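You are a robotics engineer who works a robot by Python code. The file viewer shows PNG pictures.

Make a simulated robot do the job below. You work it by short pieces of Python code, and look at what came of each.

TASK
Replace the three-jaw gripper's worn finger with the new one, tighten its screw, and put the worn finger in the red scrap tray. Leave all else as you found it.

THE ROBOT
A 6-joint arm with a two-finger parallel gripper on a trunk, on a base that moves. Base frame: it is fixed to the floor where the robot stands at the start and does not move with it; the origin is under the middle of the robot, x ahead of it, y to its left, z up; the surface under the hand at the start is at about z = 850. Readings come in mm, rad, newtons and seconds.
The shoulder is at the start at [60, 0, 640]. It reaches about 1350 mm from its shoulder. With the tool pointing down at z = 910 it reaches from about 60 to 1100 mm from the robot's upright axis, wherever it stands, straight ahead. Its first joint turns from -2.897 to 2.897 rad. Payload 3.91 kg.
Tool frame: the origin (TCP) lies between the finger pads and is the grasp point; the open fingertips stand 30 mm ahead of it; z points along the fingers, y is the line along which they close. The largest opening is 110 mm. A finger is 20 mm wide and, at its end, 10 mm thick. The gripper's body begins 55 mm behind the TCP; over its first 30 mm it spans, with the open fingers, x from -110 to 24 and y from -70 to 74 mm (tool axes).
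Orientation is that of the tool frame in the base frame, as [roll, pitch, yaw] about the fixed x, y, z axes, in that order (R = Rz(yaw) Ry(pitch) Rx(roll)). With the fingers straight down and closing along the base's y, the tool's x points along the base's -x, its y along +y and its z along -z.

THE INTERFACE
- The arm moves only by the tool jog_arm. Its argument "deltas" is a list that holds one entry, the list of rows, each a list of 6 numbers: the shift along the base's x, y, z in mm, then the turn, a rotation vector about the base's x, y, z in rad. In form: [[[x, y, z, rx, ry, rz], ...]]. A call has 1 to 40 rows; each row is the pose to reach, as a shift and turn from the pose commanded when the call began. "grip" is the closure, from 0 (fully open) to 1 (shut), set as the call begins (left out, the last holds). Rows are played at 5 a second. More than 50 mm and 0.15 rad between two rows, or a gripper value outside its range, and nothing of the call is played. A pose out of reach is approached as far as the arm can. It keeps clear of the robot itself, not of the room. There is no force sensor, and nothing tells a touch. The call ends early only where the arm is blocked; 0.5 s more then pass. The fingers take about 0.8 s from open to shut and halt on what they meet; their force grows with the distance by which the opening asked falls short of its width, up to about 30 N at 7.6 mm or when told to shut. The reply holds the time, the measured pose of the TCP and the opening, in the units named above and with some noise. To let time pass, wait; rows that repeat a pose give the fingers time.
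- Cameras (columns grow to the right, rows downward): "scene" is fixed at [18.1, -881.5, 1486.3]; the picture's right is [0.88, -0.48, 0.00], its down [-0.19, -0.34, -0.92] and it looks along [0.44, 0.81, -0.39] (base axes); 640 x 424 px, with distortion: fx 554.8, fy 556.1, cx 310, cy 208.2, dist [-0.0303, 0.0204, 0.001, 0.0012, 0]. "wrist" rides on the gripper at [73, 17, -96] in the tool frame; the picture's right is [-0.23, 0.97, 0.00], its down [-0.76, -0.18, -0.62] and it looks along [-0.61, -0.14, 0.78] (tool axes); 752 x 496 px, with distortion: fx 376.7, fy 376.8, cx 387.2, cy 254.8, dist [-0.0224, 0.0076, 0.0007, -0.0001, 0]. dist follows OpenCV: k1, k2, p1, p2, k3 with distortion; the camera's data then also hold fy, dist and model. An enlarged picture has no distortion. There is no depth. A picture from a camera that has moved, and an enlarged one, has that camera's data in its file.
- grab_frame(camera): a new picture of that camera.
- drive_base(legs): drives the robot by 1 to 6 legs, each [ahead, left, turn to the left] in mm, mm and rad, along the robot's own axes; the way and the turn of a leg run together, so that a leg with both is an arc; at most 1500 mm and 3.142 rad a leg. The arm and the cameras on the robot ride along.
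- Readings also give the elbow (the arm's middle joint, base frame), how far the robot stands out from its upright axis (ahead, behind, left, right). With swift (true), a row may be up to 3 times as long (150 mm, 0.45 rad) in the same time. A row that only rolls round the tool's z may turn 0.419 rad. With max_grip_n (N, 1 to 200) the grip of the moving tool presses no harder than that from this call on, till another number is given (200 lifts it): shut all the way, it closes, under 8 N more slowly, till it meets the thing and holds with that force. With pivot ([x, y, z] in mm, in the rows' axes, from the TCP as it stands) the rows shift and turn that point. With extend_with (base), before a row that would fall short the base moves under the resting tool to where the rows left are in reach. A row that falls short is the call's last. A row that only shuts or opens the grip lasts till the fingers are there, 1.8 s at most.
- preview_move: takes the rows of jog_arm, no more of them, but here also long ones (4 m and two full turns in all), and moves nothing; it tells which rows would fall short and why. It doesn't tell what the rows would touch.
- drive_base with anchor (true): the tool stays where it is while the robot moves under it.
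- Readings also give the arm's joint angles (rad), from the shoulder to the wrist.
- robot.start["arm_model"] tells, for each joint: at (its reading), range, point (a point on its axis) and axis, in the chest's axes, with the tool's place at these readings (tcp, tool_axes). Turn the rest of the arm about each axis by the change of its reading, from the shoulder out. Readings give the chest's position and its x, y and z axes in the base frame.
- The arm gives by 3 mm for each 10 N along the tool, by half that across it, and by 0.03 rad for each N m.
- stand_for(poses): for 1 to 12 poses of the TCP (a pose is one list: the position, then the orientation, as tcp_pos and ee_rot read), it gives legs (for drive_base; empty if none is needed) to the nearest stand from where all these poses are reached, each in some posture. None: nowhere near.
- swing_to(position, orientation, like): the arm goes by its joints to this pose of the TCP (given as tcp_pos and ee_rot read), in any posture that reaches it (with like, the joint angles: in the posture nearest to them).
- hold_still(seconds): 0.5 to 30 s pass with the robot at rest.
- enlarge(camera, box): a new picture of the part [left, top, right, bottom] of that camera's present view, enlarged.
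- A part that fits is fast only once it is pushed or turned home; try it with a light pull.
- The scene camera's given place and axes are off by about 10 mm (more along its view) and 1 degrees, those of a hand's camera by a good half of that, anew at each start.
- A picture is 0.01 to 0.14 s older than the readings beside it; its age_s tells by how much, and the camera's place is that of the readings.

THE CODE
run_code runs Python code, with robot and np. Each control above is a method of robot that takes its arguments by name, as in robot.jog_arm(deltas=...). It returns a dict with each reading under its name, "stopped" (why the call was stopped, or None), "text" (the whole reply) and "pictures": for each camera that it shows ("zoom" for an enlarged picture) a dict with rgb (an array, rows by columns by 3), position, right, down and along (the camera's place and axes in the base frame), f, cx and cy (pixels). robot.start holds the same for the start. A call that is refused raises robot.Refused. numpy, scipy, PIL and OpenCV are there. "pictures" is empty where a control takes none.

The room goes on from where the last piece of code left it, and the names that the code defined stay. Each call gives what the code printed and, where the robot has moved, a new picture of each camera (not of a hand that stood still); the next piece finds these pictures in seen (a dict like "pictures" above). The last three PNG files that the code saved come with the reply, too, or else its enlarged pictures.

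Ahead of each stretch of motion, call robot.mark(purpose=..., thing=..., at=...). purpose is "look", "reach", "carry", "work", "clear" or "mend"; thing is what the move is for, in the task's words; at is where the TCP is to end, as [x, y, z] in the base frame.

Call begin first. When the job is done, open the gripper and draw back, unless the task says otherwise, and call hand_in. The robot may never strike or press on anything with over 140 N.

Request:
begin()

```text
The code runs in /workdir/runs/start0.
t: 0.0
tcp_pos: [699.4, -41.8, 1138.3]
ee_rot: [-3.141, -0.002, -3.142]
grip_width: 109.9
joint angles: [0.065, 0.093, 0.0, 1.342, 0.0, 1.705, -0.065]
elbow: [162.8, -3.1, 1225.1]
robot x, y, heading: [3.5, -3.9, -0.002]
stands out: [814.0, 305.0, 305.0, 305.0]
chest position: [62.7, -0.4, 640.2]
chest axes: [[1.0, 0.0, -0.0034], [0.0, 1.0, 0.0002], [0.0034, -0.0002, 1.0]]
at 0 s; pictures: scene, wrist
```

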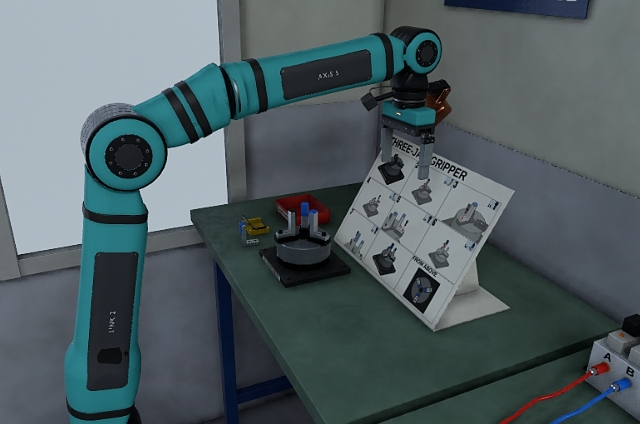

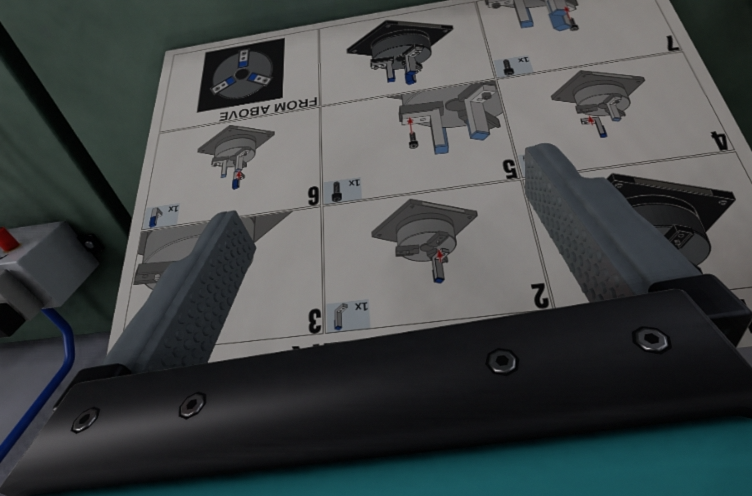

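```python
print(robot.start.keys())
print(robot.start["arm_model"])
for k,v in robot.start["pictures"].items():
    print(k, {a:b for a,b in v.items() if a!='rgb'})
from PIL import Image
def zoom(cam, box, name):
    r = robot.enlarge(camera=cam, box=box)
    p = r["pictures"]["zoom"]
    Image.fromarray(p["rgb"]).save(name)
    print(name, p["rgb"].shape, {a:b for a,b in p.items() if a!='rgb'})
    return p
z1 = zoom("scene",[225,180,365,295],"z1.png")
z2 = zoom("scene",[325,125,525,335],"z2.png")
z3 = zoom("scene",[230,200,290,255],"z3.png")
```

```text
dict_keys(['stopped', 'text', 't', 'tcp_pos', 'ee_rot', 'grip_width', 'joint angles', 'elbow', 'robot x, y, heading', 'stands out', 'chest position', 'chest axes', 'pictures', 'arm_model'])
{'at': [0.06458, 0.09198, 0.0, 1.34181, 0.00017, 1.70536, -0.06458], 'range': [[-2.86234, 2.86234], [-1.46608, 2.05949], [0.0, 0.0], [0.03491, 2.56563], [-2.86234, 2.86234], [-2.00713, 2.00713], [-3.00197, 3.00197]], 'point': [[-1.7, 0.1, -149.3], [-2.2, 0.1, 0.7], [13.5, -0.9, 177.9], [96.1, -6.3, 587.1], [262.7, -17.1, 657.4], [630.3, -40.9, 709.5], [630.7, -40.9, 639.5]], 'axis': [[0.0034, -0.0002, -1.0], [0.0645, 0.9979, 0.0001], [0.0, 0.0, 0.0], [0.0645, 0.9979, 0.0001], [0.9881, -0.0639, 0.1399], [0.0645, 0.9979, 0.0002], [0.0058, -0.0002, -1.0]], 'slides': [False, False, False, False, False, False, False], 'tcp': [631.5, -40.9, 504.5], 'tool_axes': [[-1.0, 0.0001, -0.0058], [0.0001, 1.0, -0.0002], [0.0058, -0.0002, -1.0]]}
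scene {'position': array([  18.1, -881.5, 1486.3]), 'right': array([ 0.8769, -0.4806,  0.    ]), 'down': array([-0.1884, -0.3437, -0.92  ]), 'along': array([ 0.4422,  0.8067, -0.392 ]), 'f': 554.8, 'cx': 310.0, 'cy': 208.2, 'fy': 556.1, 'dist': array([-0.0303,  0.0204,  0.001 ,  0.0012,  0.    ]), 'model': 'radial', 'age_s': 0.117}
wrist {'position': array([ 626.9,  -24.2, 1234.2]), 'right': array([ 0.2285,  0.9735, -0.0024]), 'down': array([ 0.7622, -0.1773,  0.6225]), 'along': array([ 0.6056, -0.1442, -0.7825]), 'f': 376.7, 'cx': 387.2, 'cy': 254.8, 'fy': 376.8, 'dist': array([-0.0224,  0.0076,  0.0007, -0.0001,  0.    ]), 'model': 'radial', 'age_s': 0.038}
z1.png (422, 640, 3) {'position': array([  18.1, -881.5, 1486.3]), 'right': array([ 0.8769, -0.4806,  0.    ]), 'down': array([-0.1884, -0.3437, -0.92  ]), 'along': array([ 0.4422,  0.8067, -0.392 ]), 'f': 2039.8, 'cx': 375.3, 'cy': 103.5, 'age_s': 0.117}
z2.png (422, 640, 3) {'position': array([  18.1, -881.5, 1486.3]), 'right': array([ 0.8769, -0.4806,  0.    ]), 'down': array([-0.1884, -0.3437, -0.92  ]), 'along': array([ 0.4422,  0.8067, -0.392 ]), 'f': 1114.1, 'cx': 88.2, 'cy': 167.5, 'age_s': 0.117}
z3.png (422, 640, 3) {'position': array([  18.1, -881.5, 1486.3]), 'right': array([ 0.8769, -0.4806,  0.    ]), 'down': array([-0.1884, -0.3437, -0.92  ]), 'along': array([ 0.4422,  0.8067, -0.392 ]), 'f': 4271.8, 'cx': 705.4, 'cy': 62.8, 'age_s': 0.117}
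at 0 s; pictures: z1.png, z2.png, z3.png
```

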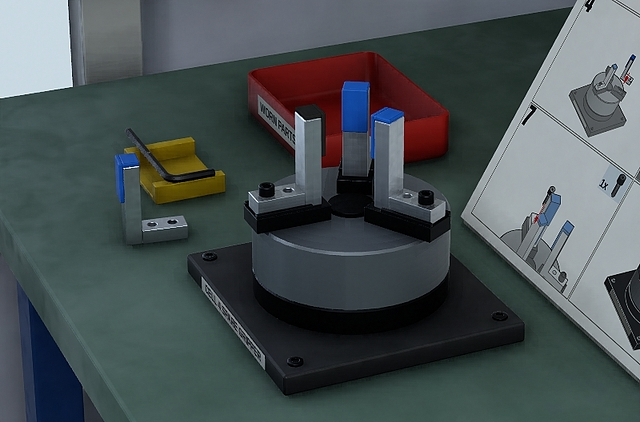

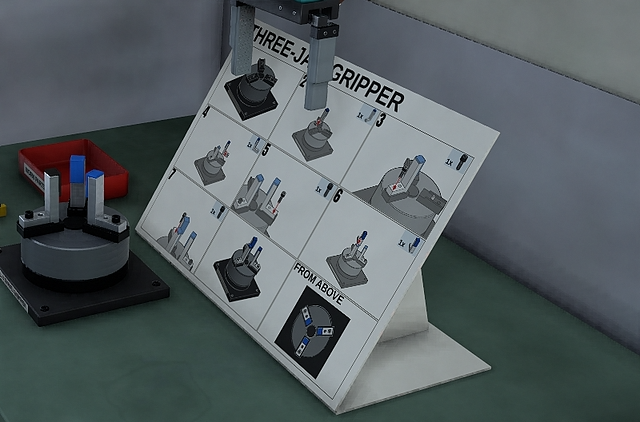

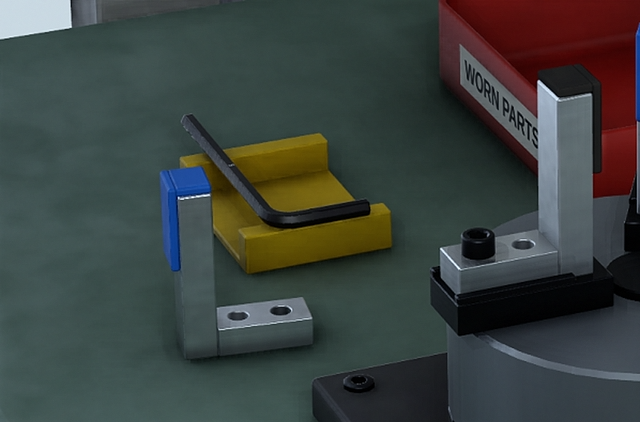

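```python
def zoomr(cam, box, name, rot=False):
    r = robot.enlarge(camera=cam, box=box)
    p = r["pictures"]["zoom"]
    im = Image.fromarray(p["rgb"])
    if rot: im = im.rotate(180)
    im.save(name)
    return p
zoomr("wrist",[320,70,520,200],"a1.png",True)
zoomr("wrist",[320,0,620,110],"a2.png",True)
zoomr("wrist",[150,20,330,230],"a3.png",True)
```

```text
at 0 s; pictures: a1.png, a2.png, a3.png
```

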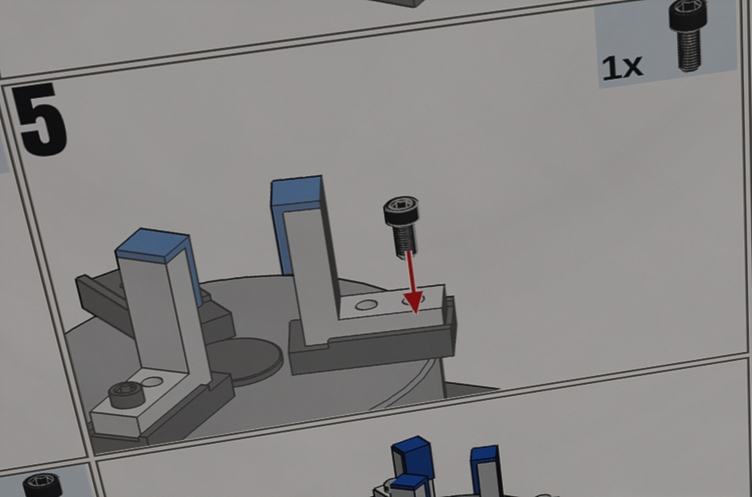

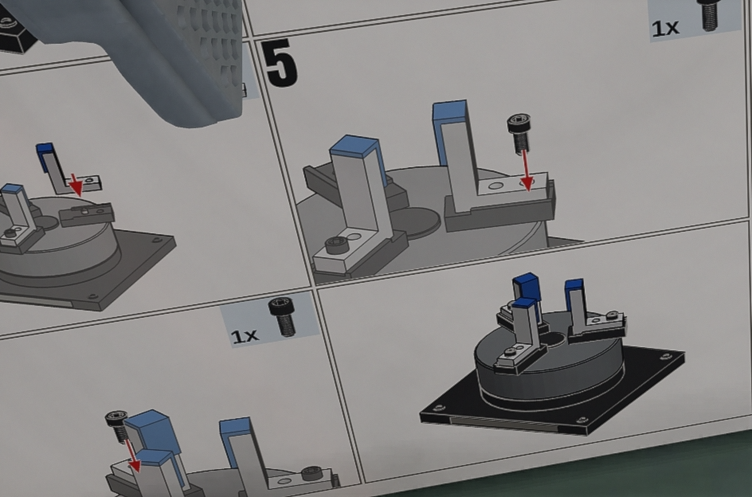

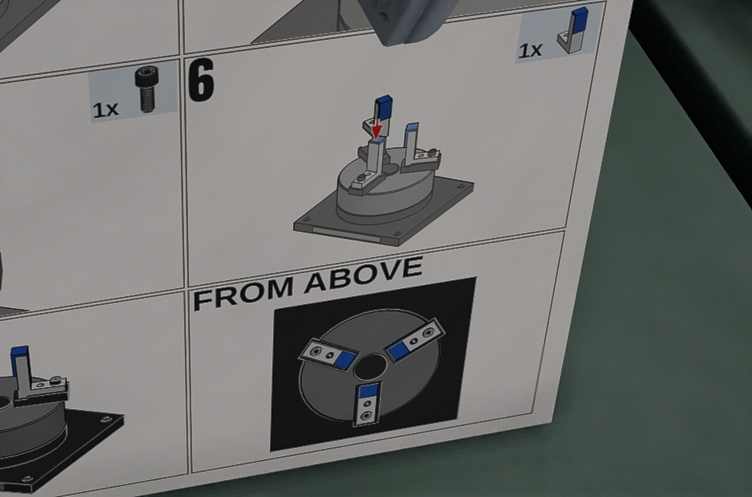

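```python
zoomr("scene",[265,200,335,262],"b1.png")
zoomr("scene",[235,208,280,250],"b2.png")
zoomr("scene",[425,170,515,240],"b3.png")
```

```text
at 0 s; pictures: b1.png, b2.png, b3.png
```

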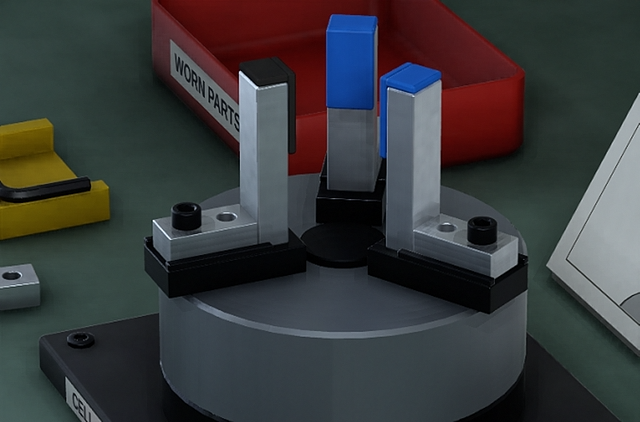

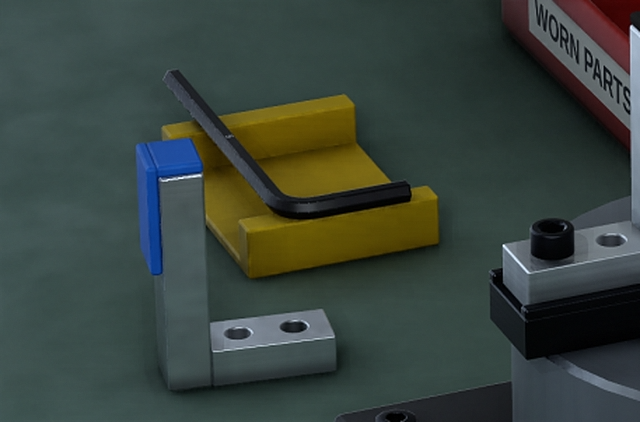

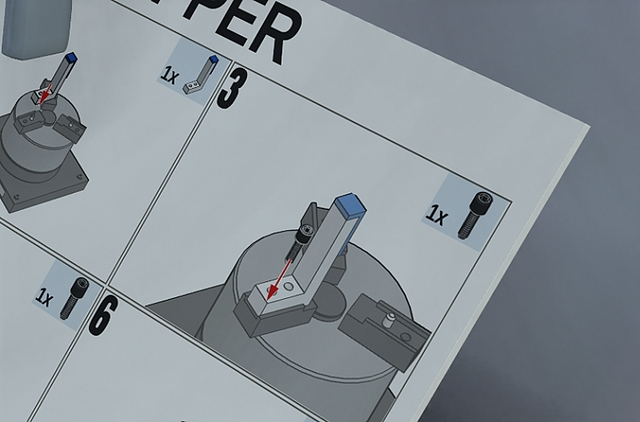

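```python
import cv2
from scipy.spatial.transform import Rotation as Rot
def ray(p,u,v):
    fx=p['f']; fy=p.get('fy',fx)
    if 'dist' in p and p['dist'] is not None:
        K=np.array([[fx,0,p['cx']],[0,fy,p['cy']],[0,0,1.]])
        x,y=cv2.undistortPoints(np.array([[[u,v]]],float),K,np.array(p['dist']))[0,0]
    else:
        x=(u-p['cx'])/fx; y=(v-p['cy'])/fy
    d=x*np.array(p['right'])+y*np.array(p['down'])+np.array(p['along'])
    return np.array(p['position'],float), d/np.linalg.norm(d)
def onz(p,u,v,z):
    o,d=ray(p,u,v); return o+d*(z-o[2])/d[2]
def proj(p,X):
    d=np.array(X,float)-p['position']
    x=d@p['right']/(d@p['along']); y=d@p['down']/(d@p['along'])
    if 'dist' in p:
        k1,k2,p1,p2,k3=p['dist']; r2=x*x+y*y
        s=1+k1*r2+k2*r2*r2
        x,y=x*s+2*p1*x*y+p2*(r2+2*x*x), y*s+p1*(r2+2*y*y)+2*p2*x*y
    return np.array([p['cx']+p['f']*x, p['cy']+p.get('fy',p['f'])*y])
np.set_printoptions(precision=2,suppress=True,linewidth=150)
for n,(u,v) in dict(plateF=(285,395),plateR=(524,339),plateL=(188,270),trayF=(447,153),).items():
    print(n,onz(z1,u,v,850))
for n,(u,v) in dict(nf1=(184,360),nf2=(312,344),y1=(247,273),y2=(392,246)).items():
    print(n,onz(z3,u,v,850))
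s0=robot.start['pictures']['scene']
for n,(u,v) in dict(boardL=(334,242),boardR=(434,331),boardBack=(510,308),tabBL=(191,211),tabFR=(325,424)).items():
    print(n,onz(s0,u,v,850))
def height(p,base,u,v):
    o,d=ray(p,u,v)
    t=((base[:2]-o[:2])@d[:2])/(d[:2]@d[:2]); return o+t*d
b=onz(z3,217,356,850); print(b,height(z3,b,211,196),height(z3,b,217,329))
b=onz(z3,392,246,850); print(b,height(z3,b,391,209))
b=onz(z1,285,395,850); print(b,height(z1,b,285,380))
```

```text
plateF [475.7   65.23 850.  ]
plateR [636.72  53.36 850.  ]
plateL [489.85 239.32 850.  ]
trayF [737.52 318.64 850.  ]
nf1 [467.5  292.63 850.  ]
nf2 [508.85 283.14 850.  ]
y1 [511.15 342.82 850.  ]
y2 [563.45 338.46 850.  ]
boardL [683.9 205.3 850. ]
boardR [ 655.84 -215.59  850.  ]
boardBack [ 845.9  -229.58  850.  ]
tabBL [423.64 575.75 850.  ]
tabFR [ 351.07 -321.61  850.  ]
[478.06 290.12 850.  ] [478.67 289.88 907.65] [478.47 289.96 859.84]
[563.45 338.46 850.  ] [563.51 338.44 864.09]
[475.7   65.23 850.  ] [475.86  65.15 860.31]
at 0 s; pictures: none, as the robot has not moved
```

```python
g1=zoomr("scene",[340,60,480,190],"g1.png")
g2=zoomr("scene",[375,110,445,185],"g2.png")
g3=zoomr("wrist",[470,120,752,330],"g3.png")
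```

```text
at 0 s; pictures: g1.png, g2.png, g3.png
```

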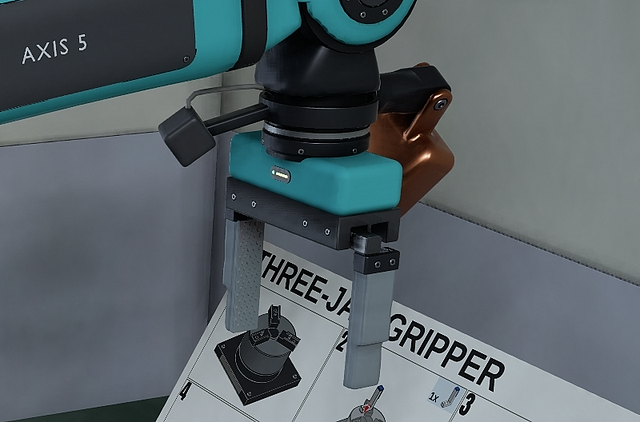

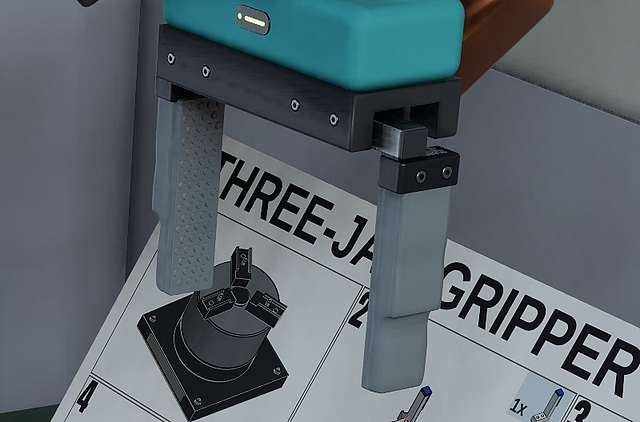

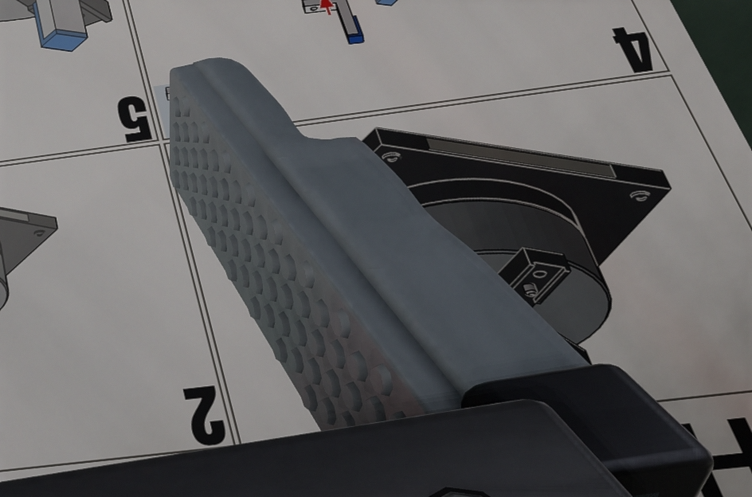

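```python
for n,(u,v) in dict(tipLong=(186,119),bend=(268,220),tipShort=(368,208)).items():
    print(n,onz(z3,u,v,866.5))
for n,(u,v) in dict(a=(181,158),b=(321,134),c=(327,143),d=(239,229),e=(246,239),f=(391,209),g=(381,203)).items():
    print('yellow',n,onz(z3,u,v,864))
# plate and body
for n,(u,v) in dict(s1=(210,257),s2=(295,361),s3=(500,316)).items():
    print(n,onz(z1,u,v,861))
b1=robot.enlarge(camera="scene",box=[265,200,335,262])["pictures"]["zoom"]
for z in (895,900,905,910,915,920):
    print(z,onz(b1,343,243,z), onz(b1,187,208,z+20), onz(b1,483,222,z+20))
for n,(u,v) in dict(t1=(248,72),t2=(372,51),t3=(449,113),).items():
    print('tray',n,onz(z1,u,v,878))
b=onz(z1,447,153,850); print(height(z1,b,449,113))
```

```text
tipLong [529.   438.48 866.5 ]
bend [520.92 345.8  866.5 ]
tipShort [554.82 338.24 866.5 ]
yellow a [516.47 412.93 864.  ]
yellow b [568.32 408.25 864.  ]
yellow c [566.98 400.01 864.  ]
yellow d [511.42 348.86 864.  ]
yellow e [510.39 340.4  864.  ]
yellow f [563.59 338.61 864.  ]
yellow g [562.62 344.72 864.  ]
s1 [502.04 229.89 861.  ]
s2 [490.51  81.09 861.  ]
s3 [628.45  68.95 861.  ]
895 [589.04 193.6  895.  ] [534.88 208.41 915.  ] [620.43 148.54 915.  ]
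900 [584.21 184.51 900.  ] [530.36 198.87 920.  ] [615.16 139.53 920.  ]
905 [579.38 175.42 905.  ] [525.84 189.33 925.  ] [609.89 130.51 925.  ]
910 [574.55 166.33 910.  ] [521.32 179.79 930.  ] [604.62 121.5  930.  ]
915 [569.73 157.24 915.  ] [516.79 170.25 935.  ] [599.35 112.48 935.  ]
920 [564.9  148.15 920.  ] [512.27 160.71 940.  ] [594.07 103.47 940.  ]
tray t1 [646.67 474.24 878.  ]
tray t2 [754.08 466.7  878.  ]
tray t3 [744.17 327.68 878.  ]
[738.42 318.1  882.82]
at 0 s; pictures: 014_zoom.png
```

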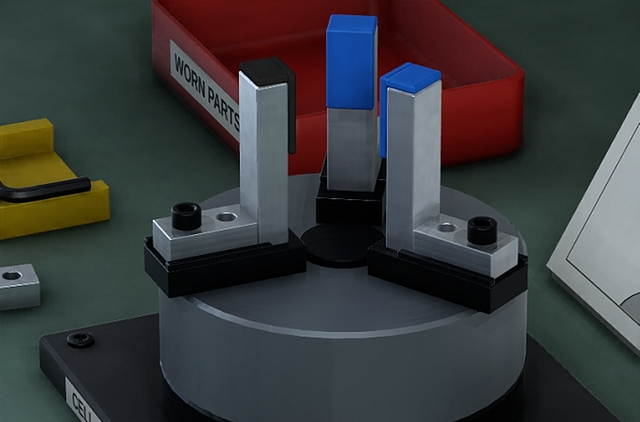

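```python
for i in range(6):
    r=robot.grab_frame(camera="wrist")
    print({k:v for k,v in r.items() if k not in('pictures','text')})
    p=r['pictures']['wrist']; print(p['position'],p['along'],p['age_s'])
print(r['text'])
import inspect
print([m for m in dir(robot) if not m.startswith('_')])
```

```text
{'stopped': None, 'taken': ''}
[ 626.9  -24.2 1234.2] [ 0.61 -0.14 -0.78] 0.038
{'stopped': None, 'taken': ''}
[ 626.9  -24.2 1234.2] [ 0.61 -0.14 -0.78] 0.038
{'stopped': None, 'taken': ''}
[ 626.9  -24.2 1234.2] [ 0.61 -0.14 -0.78] 0.038
{'stopped': None, 'taken': ''}
[ 626.9  -24.2 1234.2] [ 0.61 -0.14 -0.78] 0.038
{'stopped': None, 'taken': ''}
[ 626.9  -24.2 1234.2] [ 0.61 -0.14 -0.78] 0.038
{'stopped': None, 'taken': ''}
[ 626.9  -24.2 1234.2] [ 0.61 -0.14 -0.78] 0.038
taken
['Refused', 'start']
at 0 s; pictures: none, as the robot has not moved
```

```python
import pickle
def R_of(e): return Rot.from_euler('xyz',e).as_matrix()
def e_of(R): return Rot.from_matrix(R).as_euler('xyz')
def Rz(a): return Rot.from_euler('z',a,degrees=True).as_matrix()
def Ry(a): return Rot.from_euler('y',a,degrees=True).as_matrix()
def Rx(a): return Rot.from_euler('x',a,degrees=True).as_matrix()
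Rdown=np.array([[-1,0,0],[0,1,0],[0,0,-1.]])
cmd={'p':np.array(robot.start['tcp_pos'],float),'R':Rdown.copy()}
last={'r':robot.start}
views=[]
def rows_to(wps,step=30,astep=0.12,p0=None,R0=None,ease=False):
    """wps: list of (p,R) ; rows relative to commanded pose"""
    P0=cmd['p'];RR0=cmd['R']
    p=P0.copy();R=RR0.copy();rows=[]
    for wp in wps:
        q,Q=np.array(wp[0],float),wp[1]
        st=wp[2] if len(wp)>2 else step
        rv=Rot.from_matrix(Q@R.T).as_rotvec()
        n=max(1,int(np.ceil(max(np.linalg.norm(q-p)/st,np.linalg.norm(rv)/astep)-1e-9)))
        for i in range(1,n+1):
            s=i/n
            pi=p+(q-p)*s; Ri=Rot.from_rotvec(rv*s).as_matrix()@R
            rows.append(list(pi-P0)+list(Rot.from_matrix(Ri@RR0.T).as_rotvec()))
        p,R=q,Q
    return [[float(x) for x in r] for r in rows],p,R
def show(r):
    p=np.array(r['tcp_pos']);R=R_of(r['ee_rot'])
    print('t',r['t'],'tcp',p,'err',p-cmd['p'],'rot err(mrad)',1000*Rot.from_matrix(R@cmd['R'].T).as_rotvec(),'w',r['grip_width'],'q',r['joint angles'],'stopped',r['stopped'])
def go(wps,grip=None,step=30,astep=0.12,hold=0,**kw):
    rows,p,R=rows_to(wps,step,astep)
    rows+= [rows[-1]]*hold
    assert len(rows)<=40,len(rows)
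    a=dict(deltas=[rows],**kw)
    if grip is not None: a['grip']=float(grip)
    r=robot.jog_arm(**a)
    cmd['p'],cmd['R']=p,R
    last['r']=r; show(r)
    if r['stopped']: print(r['text'])
    return r
def prev(wps,step=30,astep=0.12):
    rows,p,R=rows_to(wps,step,astep)
    r=robot.preview_move(deltas=[rows]); print(len(rows),r['text']); return r
def gw(w): return 1-w/110.
R1=Rz(-30)@Rdown
robot.mark(purpose="reach",thing="hex key",at=[515,425,890])
prev([([535,135,1045],R1)])
r=go([([535,135,1045],R1)],step=40)
print(r['text'])
```

```text
9 every row is in reach
t 2.1 tcp [ 534.5  135.9 1044.8] err [-0.5  0.9 -0.2] rot err(mrad) [-2.38 -0.94  3.  ] w 109.9 q [-0.281, -0.173, 0.0, 1.791, -0.002, 1.522, 0.803] stopped None
t: 2.1
tcp_pos: [534.5, 135.9, 1044.8]
ee_rot: [-3.14, 0.002, 2.621]
grip_width: 109.9
joint angles: [-0.281, -0.173, 0.0, 1.791, -0.002, 1.522, 0.803]
elbow: [3.9, -15.6, 1234.3]
joints allow a turn about the tool's z of: [2.094, -3.665]
robot x, y, heading: [3.5, -3.9, -0.002]
stands out: [658.0, 305.0, 305.0, 305.0]
chest position: [61.3, 0.4, 639.6]
chest axes: [[1.0, -0.0001, -0.0021], [0.0001, 1.0, -0.0003], [0.0021, 0.0003, 1.0]]
at 2 s; pictures: scene, wrist
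```

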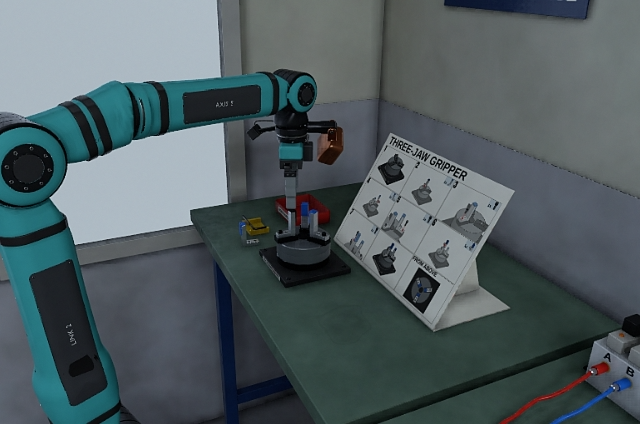

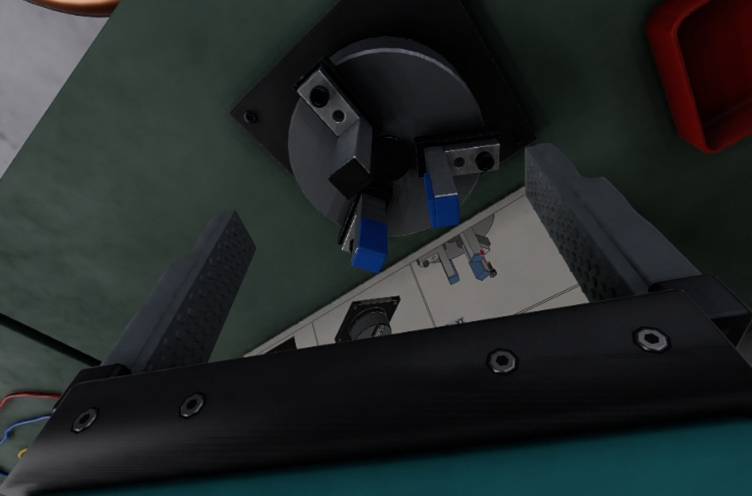

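```python
import os
os.makedirs('v',exist_ok=True)
V={}
def snap(name,cam,box=None,save=True,gain=1.0):
    if box is None: p=robot.grab_frame(camera=cam)['pictures'][cam]
    else: p=robot.enlarge(camera=cam,box=[int(round(b)) for b in box])['pictures']['zoom']
    p=dict(p); p['tcp']=np.array(last['r']['tcp_pos']); p['Rt']=R_of(last['r']['ee_rot']); p['w']=last['r']['grip_width']; p['cam']=cam
    p['cmdp']=cmd['p'].copy(); p['cmdR']=cmd['R'].copy()
    V[name]=p
    if save: sv(name,gain)
    return p
def sv(name,gain=1.0):
    im=V[name]['rgb'].astype(float)/255
    Image.fromarray((255*np.clip(im,0,1)**(1/gain)).astype(np.uint8)).save(name+'.png')
snap('p1','wrist',save=False)
snap('p1a','wrist',[265,50,390,133],gain=1.6)
snap('p1b','wrist',[225,20,545,280],gain=1.6)
snap('p1c','wrist',[400,120,525,203],gain=1.6)
np.set_printoptions(precision=4,suppress=True,linewidth=150)
print({k:v for k,v in V['p1a'].items() if k!='rgb'})
np.set_printoptions(precision=2,suppress=True,linewidth=150)
```

```text
{'position': array([ 480.9,  187.7, 1140.4]), 'right': array([ 0.6825,  0.7308, -0.0031]), 'down': array([ 0.5723, -0.5319,  0.6241]), 'along': array([ 0.4546, -0.4277, -0.7814]), 'f': 2215.0, 'cx': 730.0, 'cy': 1215.0, 'age_s': 0.046, 'tcp': array([ 534.5,  135.9, 1044.8]), 'Rt': array([[-0.8675,  0.4974,  0.0009],
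       [ 0.4974,  0.8675, -0.0024],
       [-0.002 , -0.0016, -1.    ]]), 'w': 109.9, 'cam': 'wrist', 'cmdp': array([ 535.,  135., 1045.]), 'cmdR': array([[-0.866,  0.5  ,  0.   ],
       [ 0.5  ,  0.866,  0.   ],
       [ 0.   ,  0.   , -1.   ]])}
at 2 s; pictures: p1a.png, p1b.png, p1c.png
```

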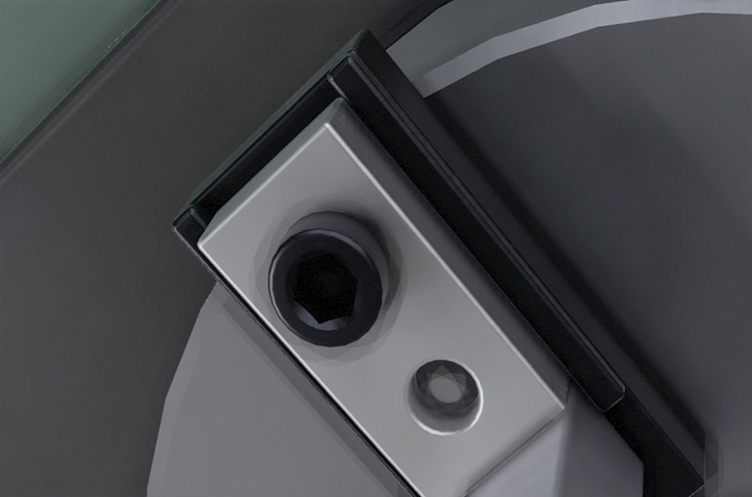

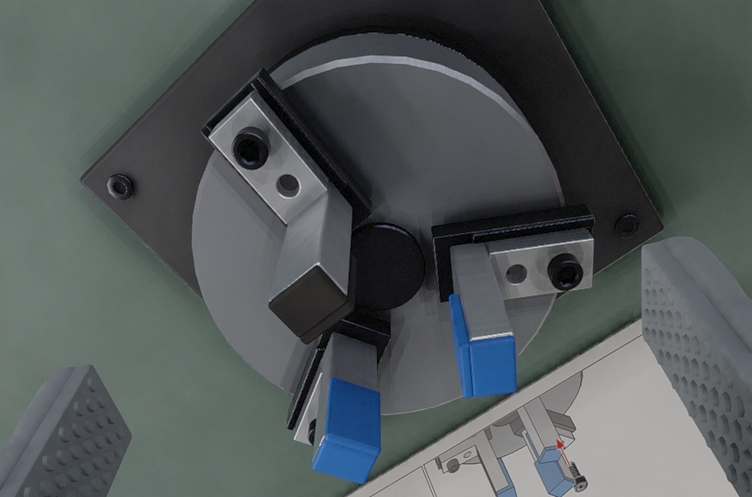

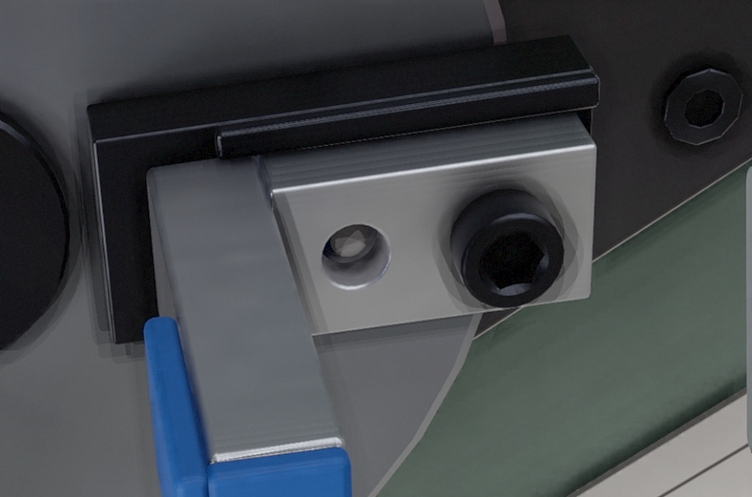

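```python
R2=Ry(-10)@Rz(-72)@Rdown
r=go([([500,295,1000],R2)],step=40,grip=gw(80))
snap('p2','wrist',save=False)
p=V['p2']
for n,X in dict(screw=(515,165,940),nf=(490,295,860)).items(): print(n,proj(p,X))
```

```text
t 4.8 tcp [ 498.9  297.4 1003.1] err [-1.1  2.4  3.1] rot err(mrad) [1.74 0.1  4.54] w 80.3 q [-0.635, -0.162, 0.0, 1.866, -0.106, 1.295, 1.909] stopped None
screw [377.69 347.19]
nf [332.44 110.59]
at 5 s; pictures: scene, wrist
```

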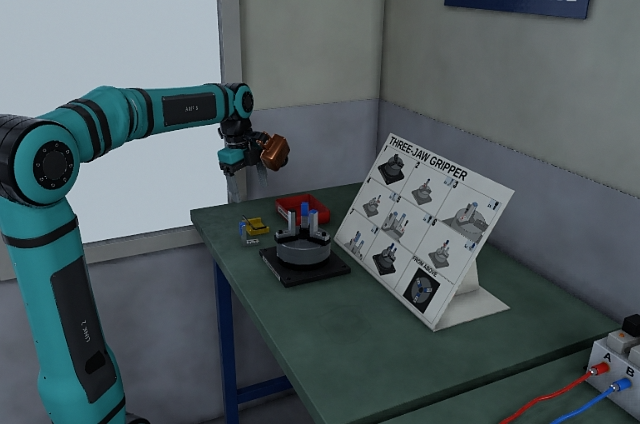

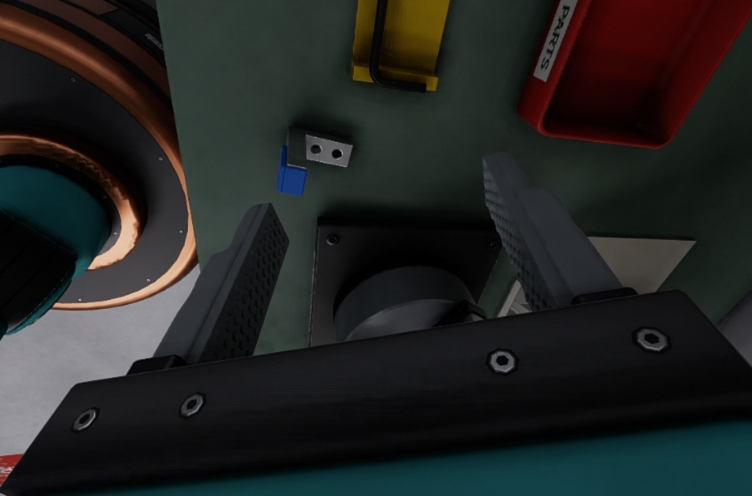

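```python
def settle(s=0.5):
    r=robot.hold_still(seconds=s); last['r']=r; show(r); return r
settle()
snap('p2','wrist',save=False)
snap('p2a','wrist',[255,115,380,198],gain=1.6)
snap('p2b','wrist',[335,20,460,103],gain=1.6)
snap('p2c','wrist',[295,195,525,345],gain=1.8)
```

```text
t 5.3 tcp [ 498.9  297.4 1003.3] err [-1.1  2.4  3.3] rot err(mrad) [1.74 0.1  2.54] w 80.3 q [-0.635, -0.162, 0.0, 1.864, -0.106, 1.295, 1.911] stopped None
at 5 s; pictures: scene, wrist, p2a.png, p2b.png, p2c.png
```

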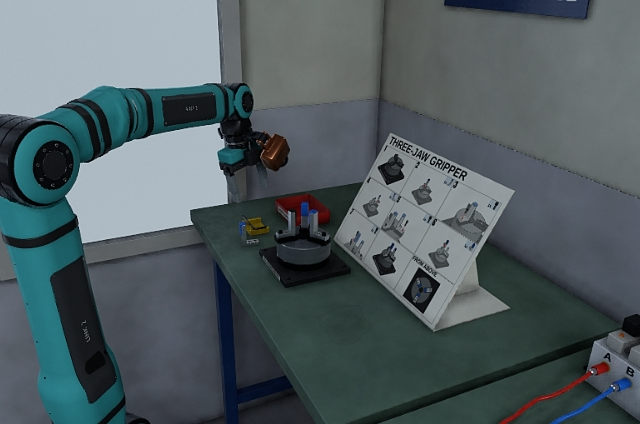

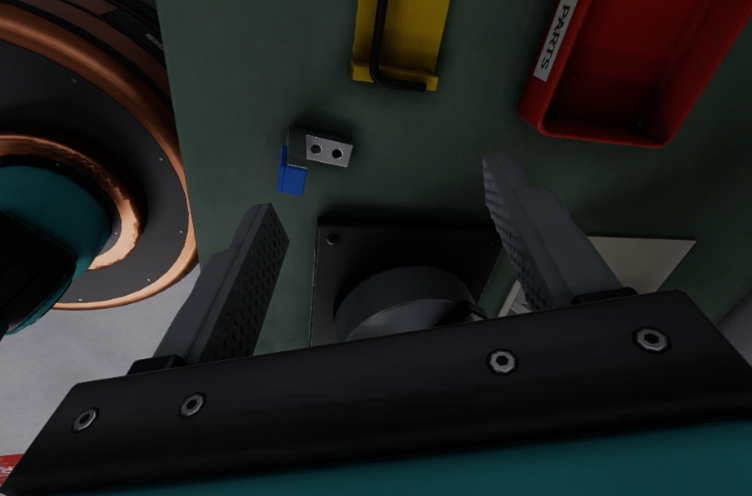

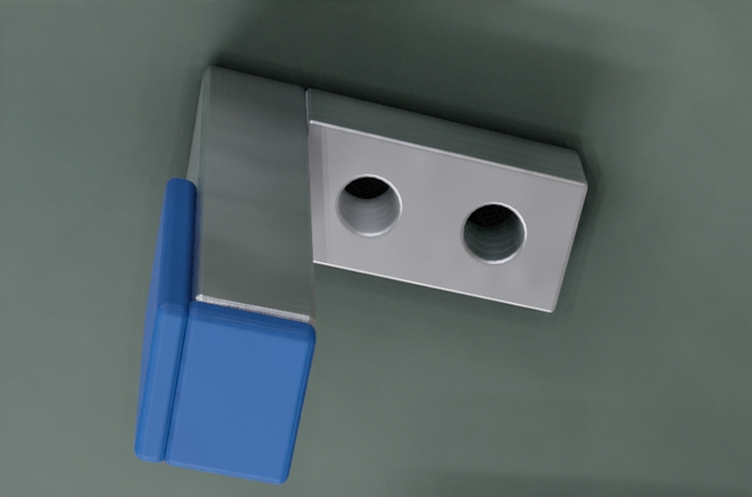

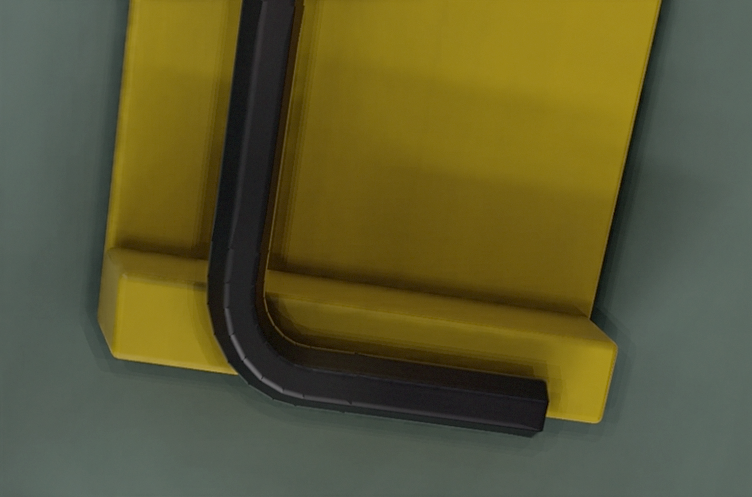

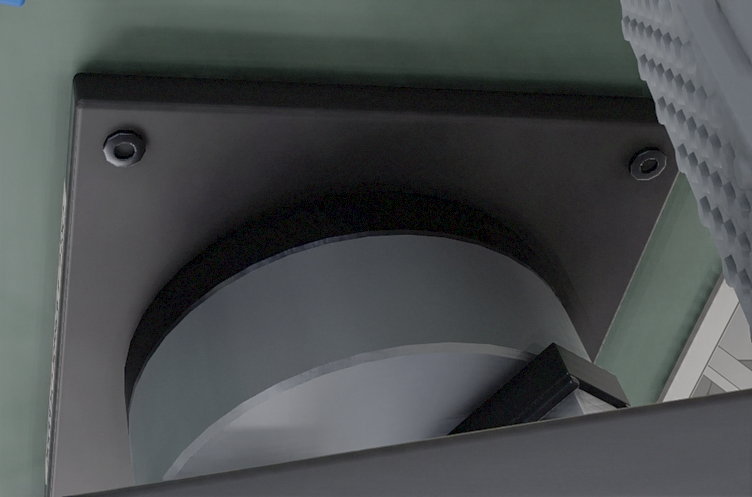

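```python
snap('s2a','scene',[205,105,305,205],gain=1.3)
p=V['s2a']
T=V['p2']
def tw(X,T): return T['tcp']+T['Rt']@np.array(X,float)
im=p['rgb'].copy()
for X in [(0,0,0),(0,40,30),(0,-40,30),(-110,0,-55),(-110,0,-85),(-110,30,-85),(-110,-30,-85),(73,17,-96),(-140,0,-120)]:
    u=proj(p,tw(X,T)); print(X,u); cv2.circle(im,(int(u[0]),int(u[1])),3,(255,255,0),-1)
Image.fromarray(im).save('o.png')
```

```text
(0, 0, 0) [301.93 346.77]
(0, 40, 30) [361.57 363.92]
(0, -40, 30) [261.17 422.09]
(-110, 0, -55) [415.81 295.75]
(-110, 0, -85) [405.73 244.85]
(-110, 30, -85) [445.23 223.3 ]
(-110, -30, -85) [365.07 267.03]
(73, 17, -96) [208.27 163.78]
(-140, 0, -120) [433.35 192.78]
at 5 s; pictures: s2a.png, o.png
```

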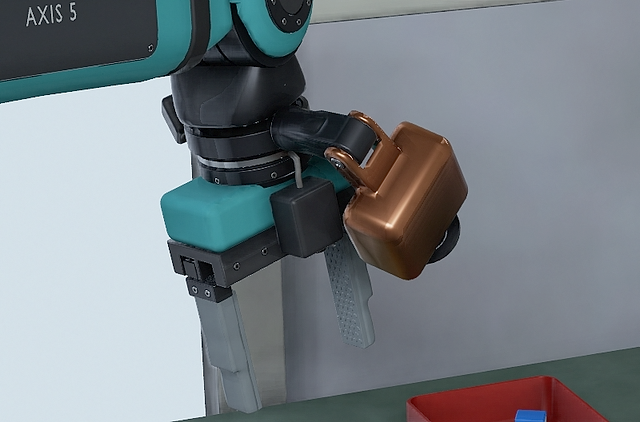

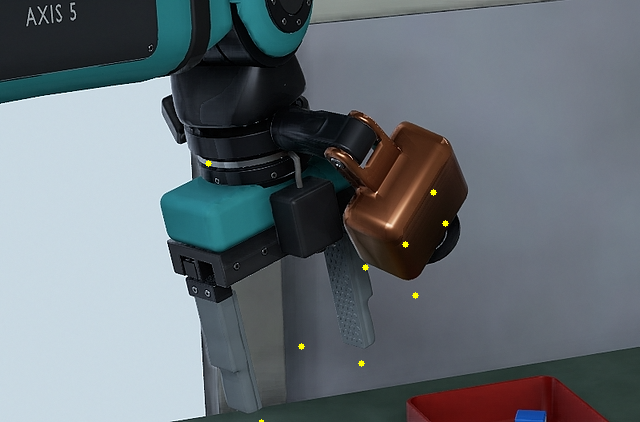

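```python
p=V['p2b']
for n,(u,v) in dict(l1=(273,10),l2=(245,250),s1=(350,388),s2=(545,410)).items():
    print(n,onz(p,u,v,869))
p=V['p2a']
for n,(u,v) in dict(h1=(369,206),h2=(494,233),c1=(586,184),c2=(552,311)).items():
    print(n,onz(p,u,v,860))
def tri(obs):
    A=np.zeros((3,3));b=np.zeros(3)
    for p,u,v in obs:
        o,d=ray(p,u,v);M=np.eye(3)-np.outer(d,d);A+=M;b+=M@o
    X=np.linalg.solve(A,b)
    return X,[np.linalg.norm(np.cross(X-ray(p,u,v)[0],ray(p,u,v)[1])) for p,u,v in obs]
print(tri([(V['p1c'],704,107),(V['p2c'],647,165)]))
def Rkey(az,tilt):
    return Rz(az-90)@Ry(-tilt)@Rz(-90)@Rdown
Rk=Rkey(86,30); print(Rk)
prev([([490,430,932],Rk)])
```

```text
l1 [513.   345.04 869.  ]
l2 [511.81 325.53 869.  ]
s1 [523.12 313.73 869.  ]
s2 [543.35 312.5  869.  ]
h1 [478.   269.69 860.  ]
h2 [491.58 266.72 860.  ]
c1 [501.65 272.55 860.  ]
c2 [498.21 257.38 860.  ]
(array([626.85, 185.48, 860.23]), [np.float64(1.0904523921629092), np.float64(1.0904523921626952)])
[[ 0.07  0.86  0.5 ]
 [ 1.   -0.06 -0.03]
 [-0.    0.5  -0.87]]
6 every row is in reach
at 5 s; pictures: scene, wrist
```

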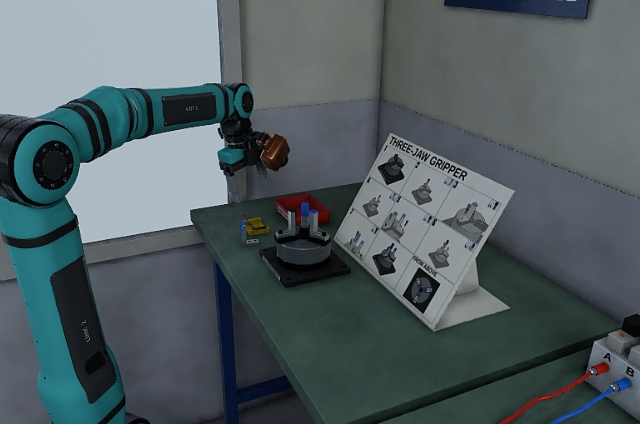

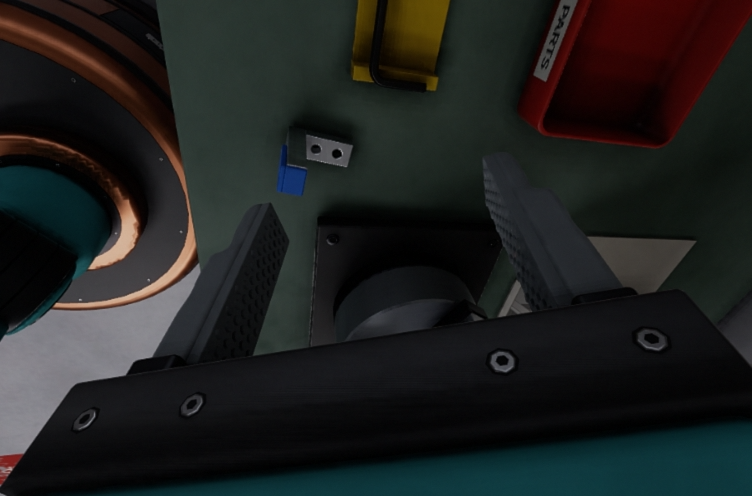

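```python
r=go([([490,385,965],Rkey(90,24)),([484,398,924],Rk)],step=35,grip=gw(40),hold=2)
snap('p3','wrist',save=False)
p=V['p3']
for n,X in dict(tip=(517,405,867),bend=(511,315,867),nf=(485,268,860)).items(): print(n,proj(p,X))
```

```text
t 7.1 tcp [483.9 400.1 923.8] err [-0.1  2.1 -0.2] rot err(mrad) [ 1.93 -1.13  3.02] w 39.8 q [-0.904, -0.108, 0.0, 2.005, -0.518, 0.993, 2.775] stopped None
tip [384.6 145.9]
bend [419.95 287.38]
nf [399.2  349.93]
at 7 s; pictures: scene, wrist
```

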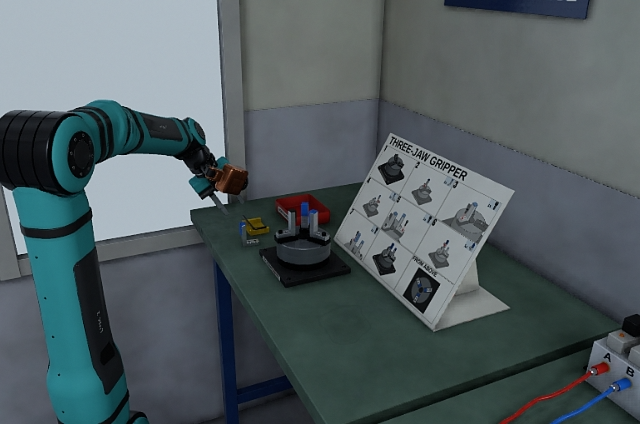

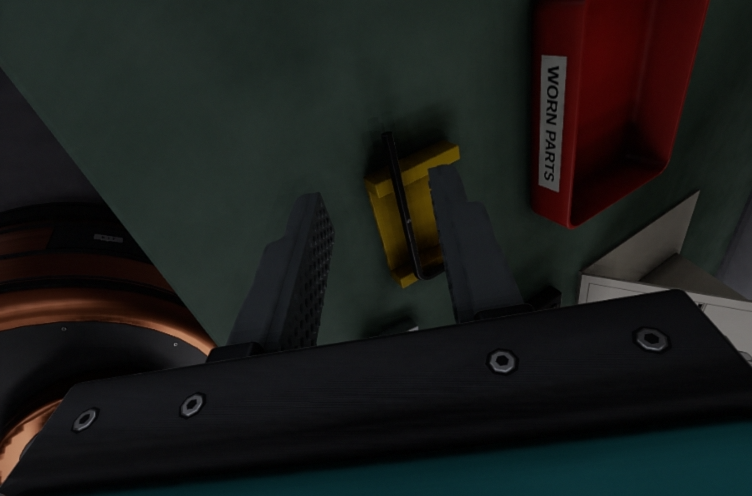

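```python
snap('p3a','wrist',[350,120,475,203],gain=2.0)
snap('p3b','wrist',[350,210,475,293],gain=2.0)
snap('p3c','wrist',[250,180,375,263],gain=2.0)
```

```text
at 7 s; pictures: p3a.png, p3b.png, p3c.png
```

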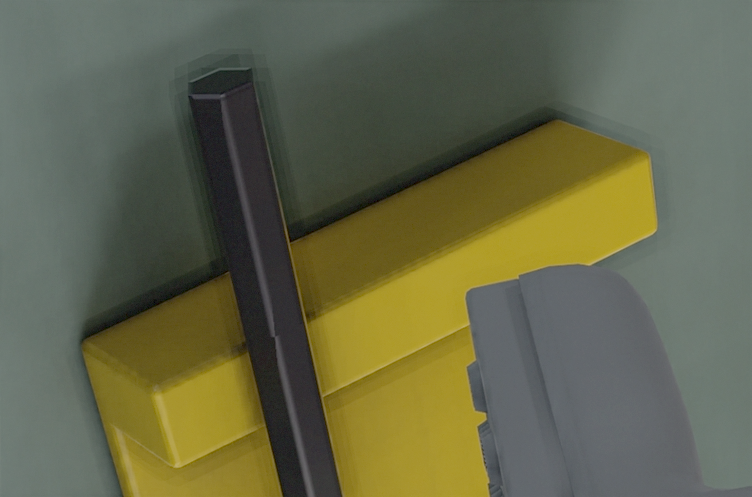

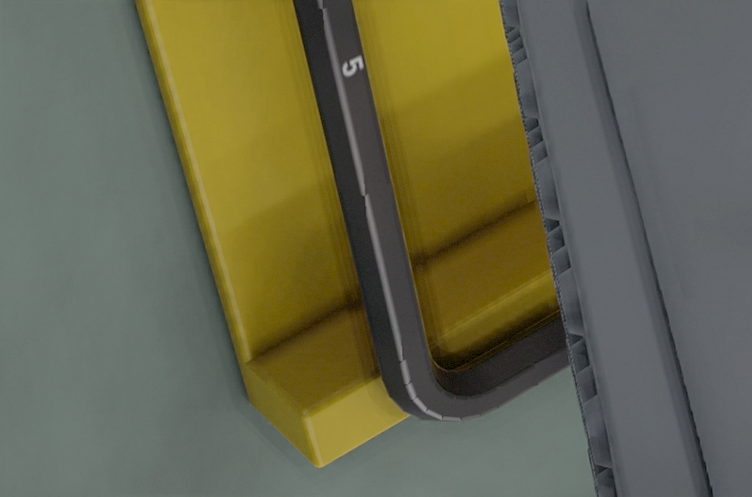

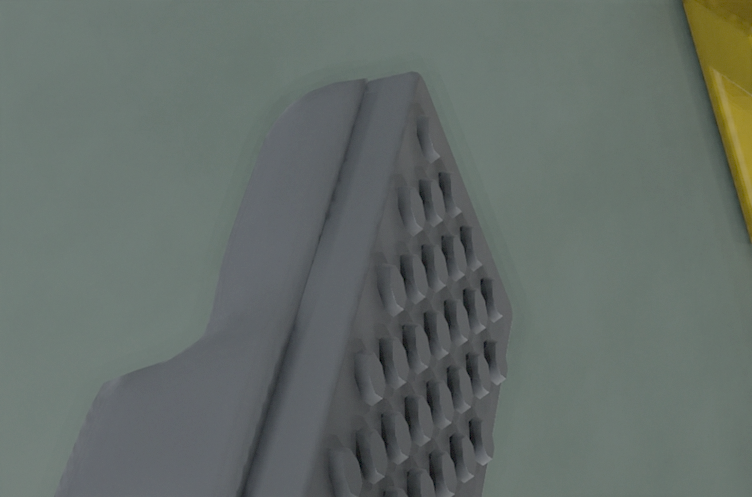

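```python
snap('s3a','scene',[195,185,300,255],gain=1.5)
snap('p3d','wrist',[500,40,752,240],gain=1.6)
snap('p3e','wrist',[280,110,580,350],gain=2.0)
```

```text
at 7 s; pictures: s3a.png, p3d.png, p3e.png
```

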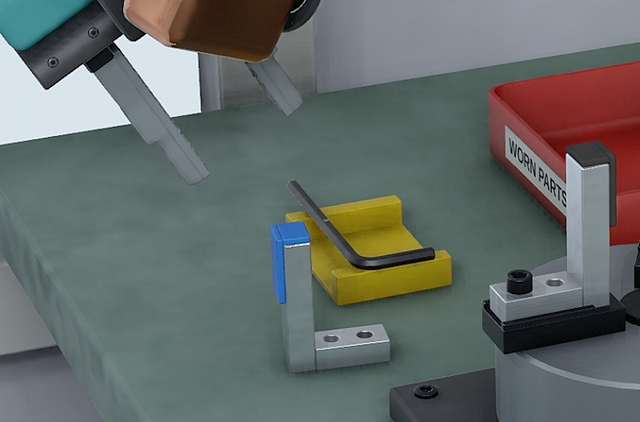

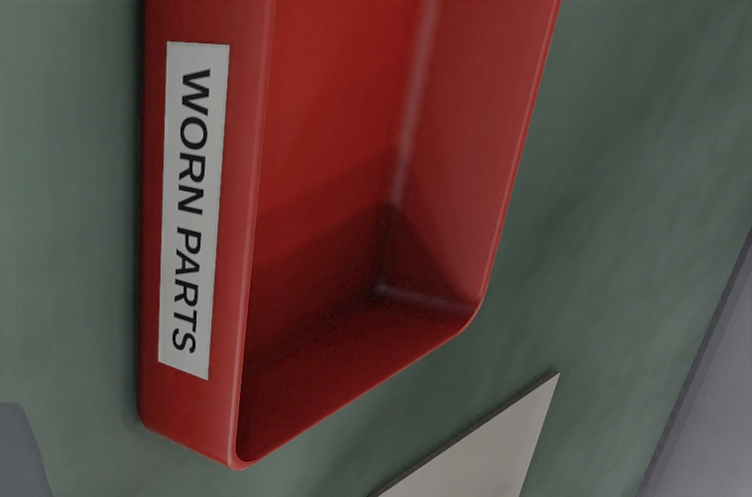

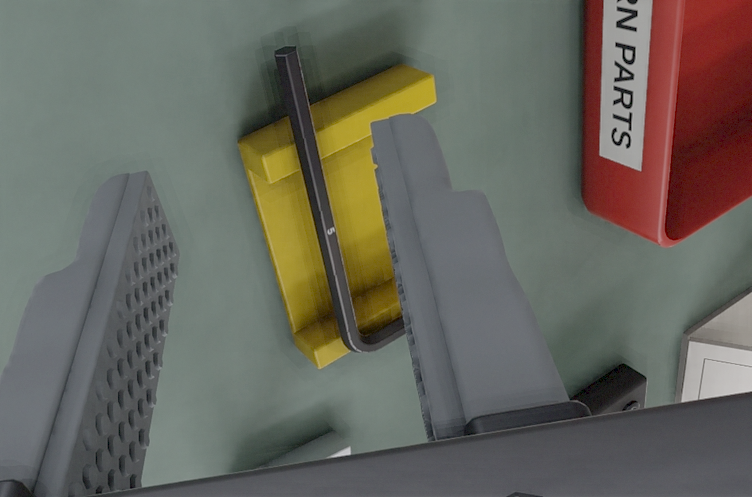

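```python
from scipy.optimize import least_squares
def reg(name,p,cam,T=None):
    p=dict(p); p['cam']=cam
    if T is not None:
        p['tcp']=np.array(T['tcp_pos']);p['Rt']=R_of(T['ee_rot']);p['w']=T['grip_width']
    V[name]=p
reg('z1',z1,'scene');reg('z3',z3,'scene');reg('b1',b1,'scene');reg('g3',g3,'wrist',robot.start);reg('g2',g2,'scene',robot.start)
reg('p0',robot.start['pictures']['wrist'],'wrist',robot.start)
# nominal camera in tool frame
for n in ['p0','p1','p2','p3']:
    p=V[n]; Rc=np.array([p['right'],p['down'],p['along']]).T
    print(n,p['Rt'].T@(p['position']-p['tcp']), Rot.from_matrix(p['Rt'].T@Rc).as_rotvec()*1000)
```

```text
p0 [ 72.7   17.51 -95.77] [-477.5  -604.85 1723.72]
p1 [ 72.07  18.12 -95.77] [-475.45 -603.45 1724.48]
p2 [ 72.82  15.44 -96.29] [-477.9  -602.34 1723.42]
p3 [ 72.41  16.47 -98.33] [-477.58 -603.24 1724.83]
at 7 s; pictures: none, as the robot has not moved
```

```python
c0=np.array([72.7,17,-96.])
for n in ['p1','p2','p3']:
    p=V[n]
    t=p['position']-p['Rt']@c0
    print(n,'tcp-cmd',p['tcp']-p['cmdp'],'camtcp-cmd',t-p['cmdp'],'tcp-camtcp',p['tcp']-t)
p=V['p0']; print(p['tcp']-(p['position']-p['Rt']@c0))
AM=robot.start['arm_model']
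def fk(q,r=None):
    p=np.array(AM['tcp'],float);R=np.array(AM['tool_axes'],float).T
    for i in reversed(range(7)):
        ax=np.array(AM['axis'][i],float)
        if np.linalg.norm(ax)<0.5: continue
        Q=Rot.from_rotvec(ax/np.linalg.norm(ax)*(q[i]-AM['at'][i])).as_matrix(); o=np.array(AM['point'][i])
        p=o+Q@(p-o);R=Q@R
    if r is None: return p,R
    C=np.array(r['chest axes']).T
    return np.array(r['chest position'])+C@p, C@R
r=last['r']; print(r['text']); print(fk(r['joint angles'],r)[0], fk(robot.start['joint angles'],robot.start)[0])
```

```text
p1 tcp-cmd [-0.5  0.9 -0.2] camtcp-cmd [ 0.6   1.56 -0.43] tcp-camtcp [-1.1  -0.66  0.23]
p2 tcp-cmd [-1.1  2.4  3.3] camtcp-cmd [-2.65  2.03  3.32] tcp-camtcp [ 1.55  0.37 -0.02]
p3 tcp-cmd [-0.1  2.1 -0.2] camtcp-cmd [-1.75  1.92  1.55] tcp-camtcp [ 1.65  0.18 -1.75]
[-0.   -0.51  0.24]
t: 7.1
tcp_pos: [483.9, 400.1, 923.8]
ee_rot: [2.617, -0.002, 1.504]
grip_width: 39.8
joint angles: [-0.904, -0.108, 0.0, 2.005, -0.518, 0.993, 2.775]
elbow: [46.7, -12.6, 1234.6]
joints allow a turn about the tool's z of: [0.175, -5.76]
robot x, y, heading: [3.5, -3.9, -0.002]
stands out: [525.0, 305.0, 502.0, 305.0]
chest position: [61.1, 0.9, 639.7]
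chest axes: [[1.0, 0.0, -0.0019], [0.0, 1.0, -0.0012], [0.0019, 0.0012, 1.0]]
[480.03 399.44 926.12] [ 696.46  -41.74 1141.79]
at 7 s; pictures: none, as the robot has not moved
```

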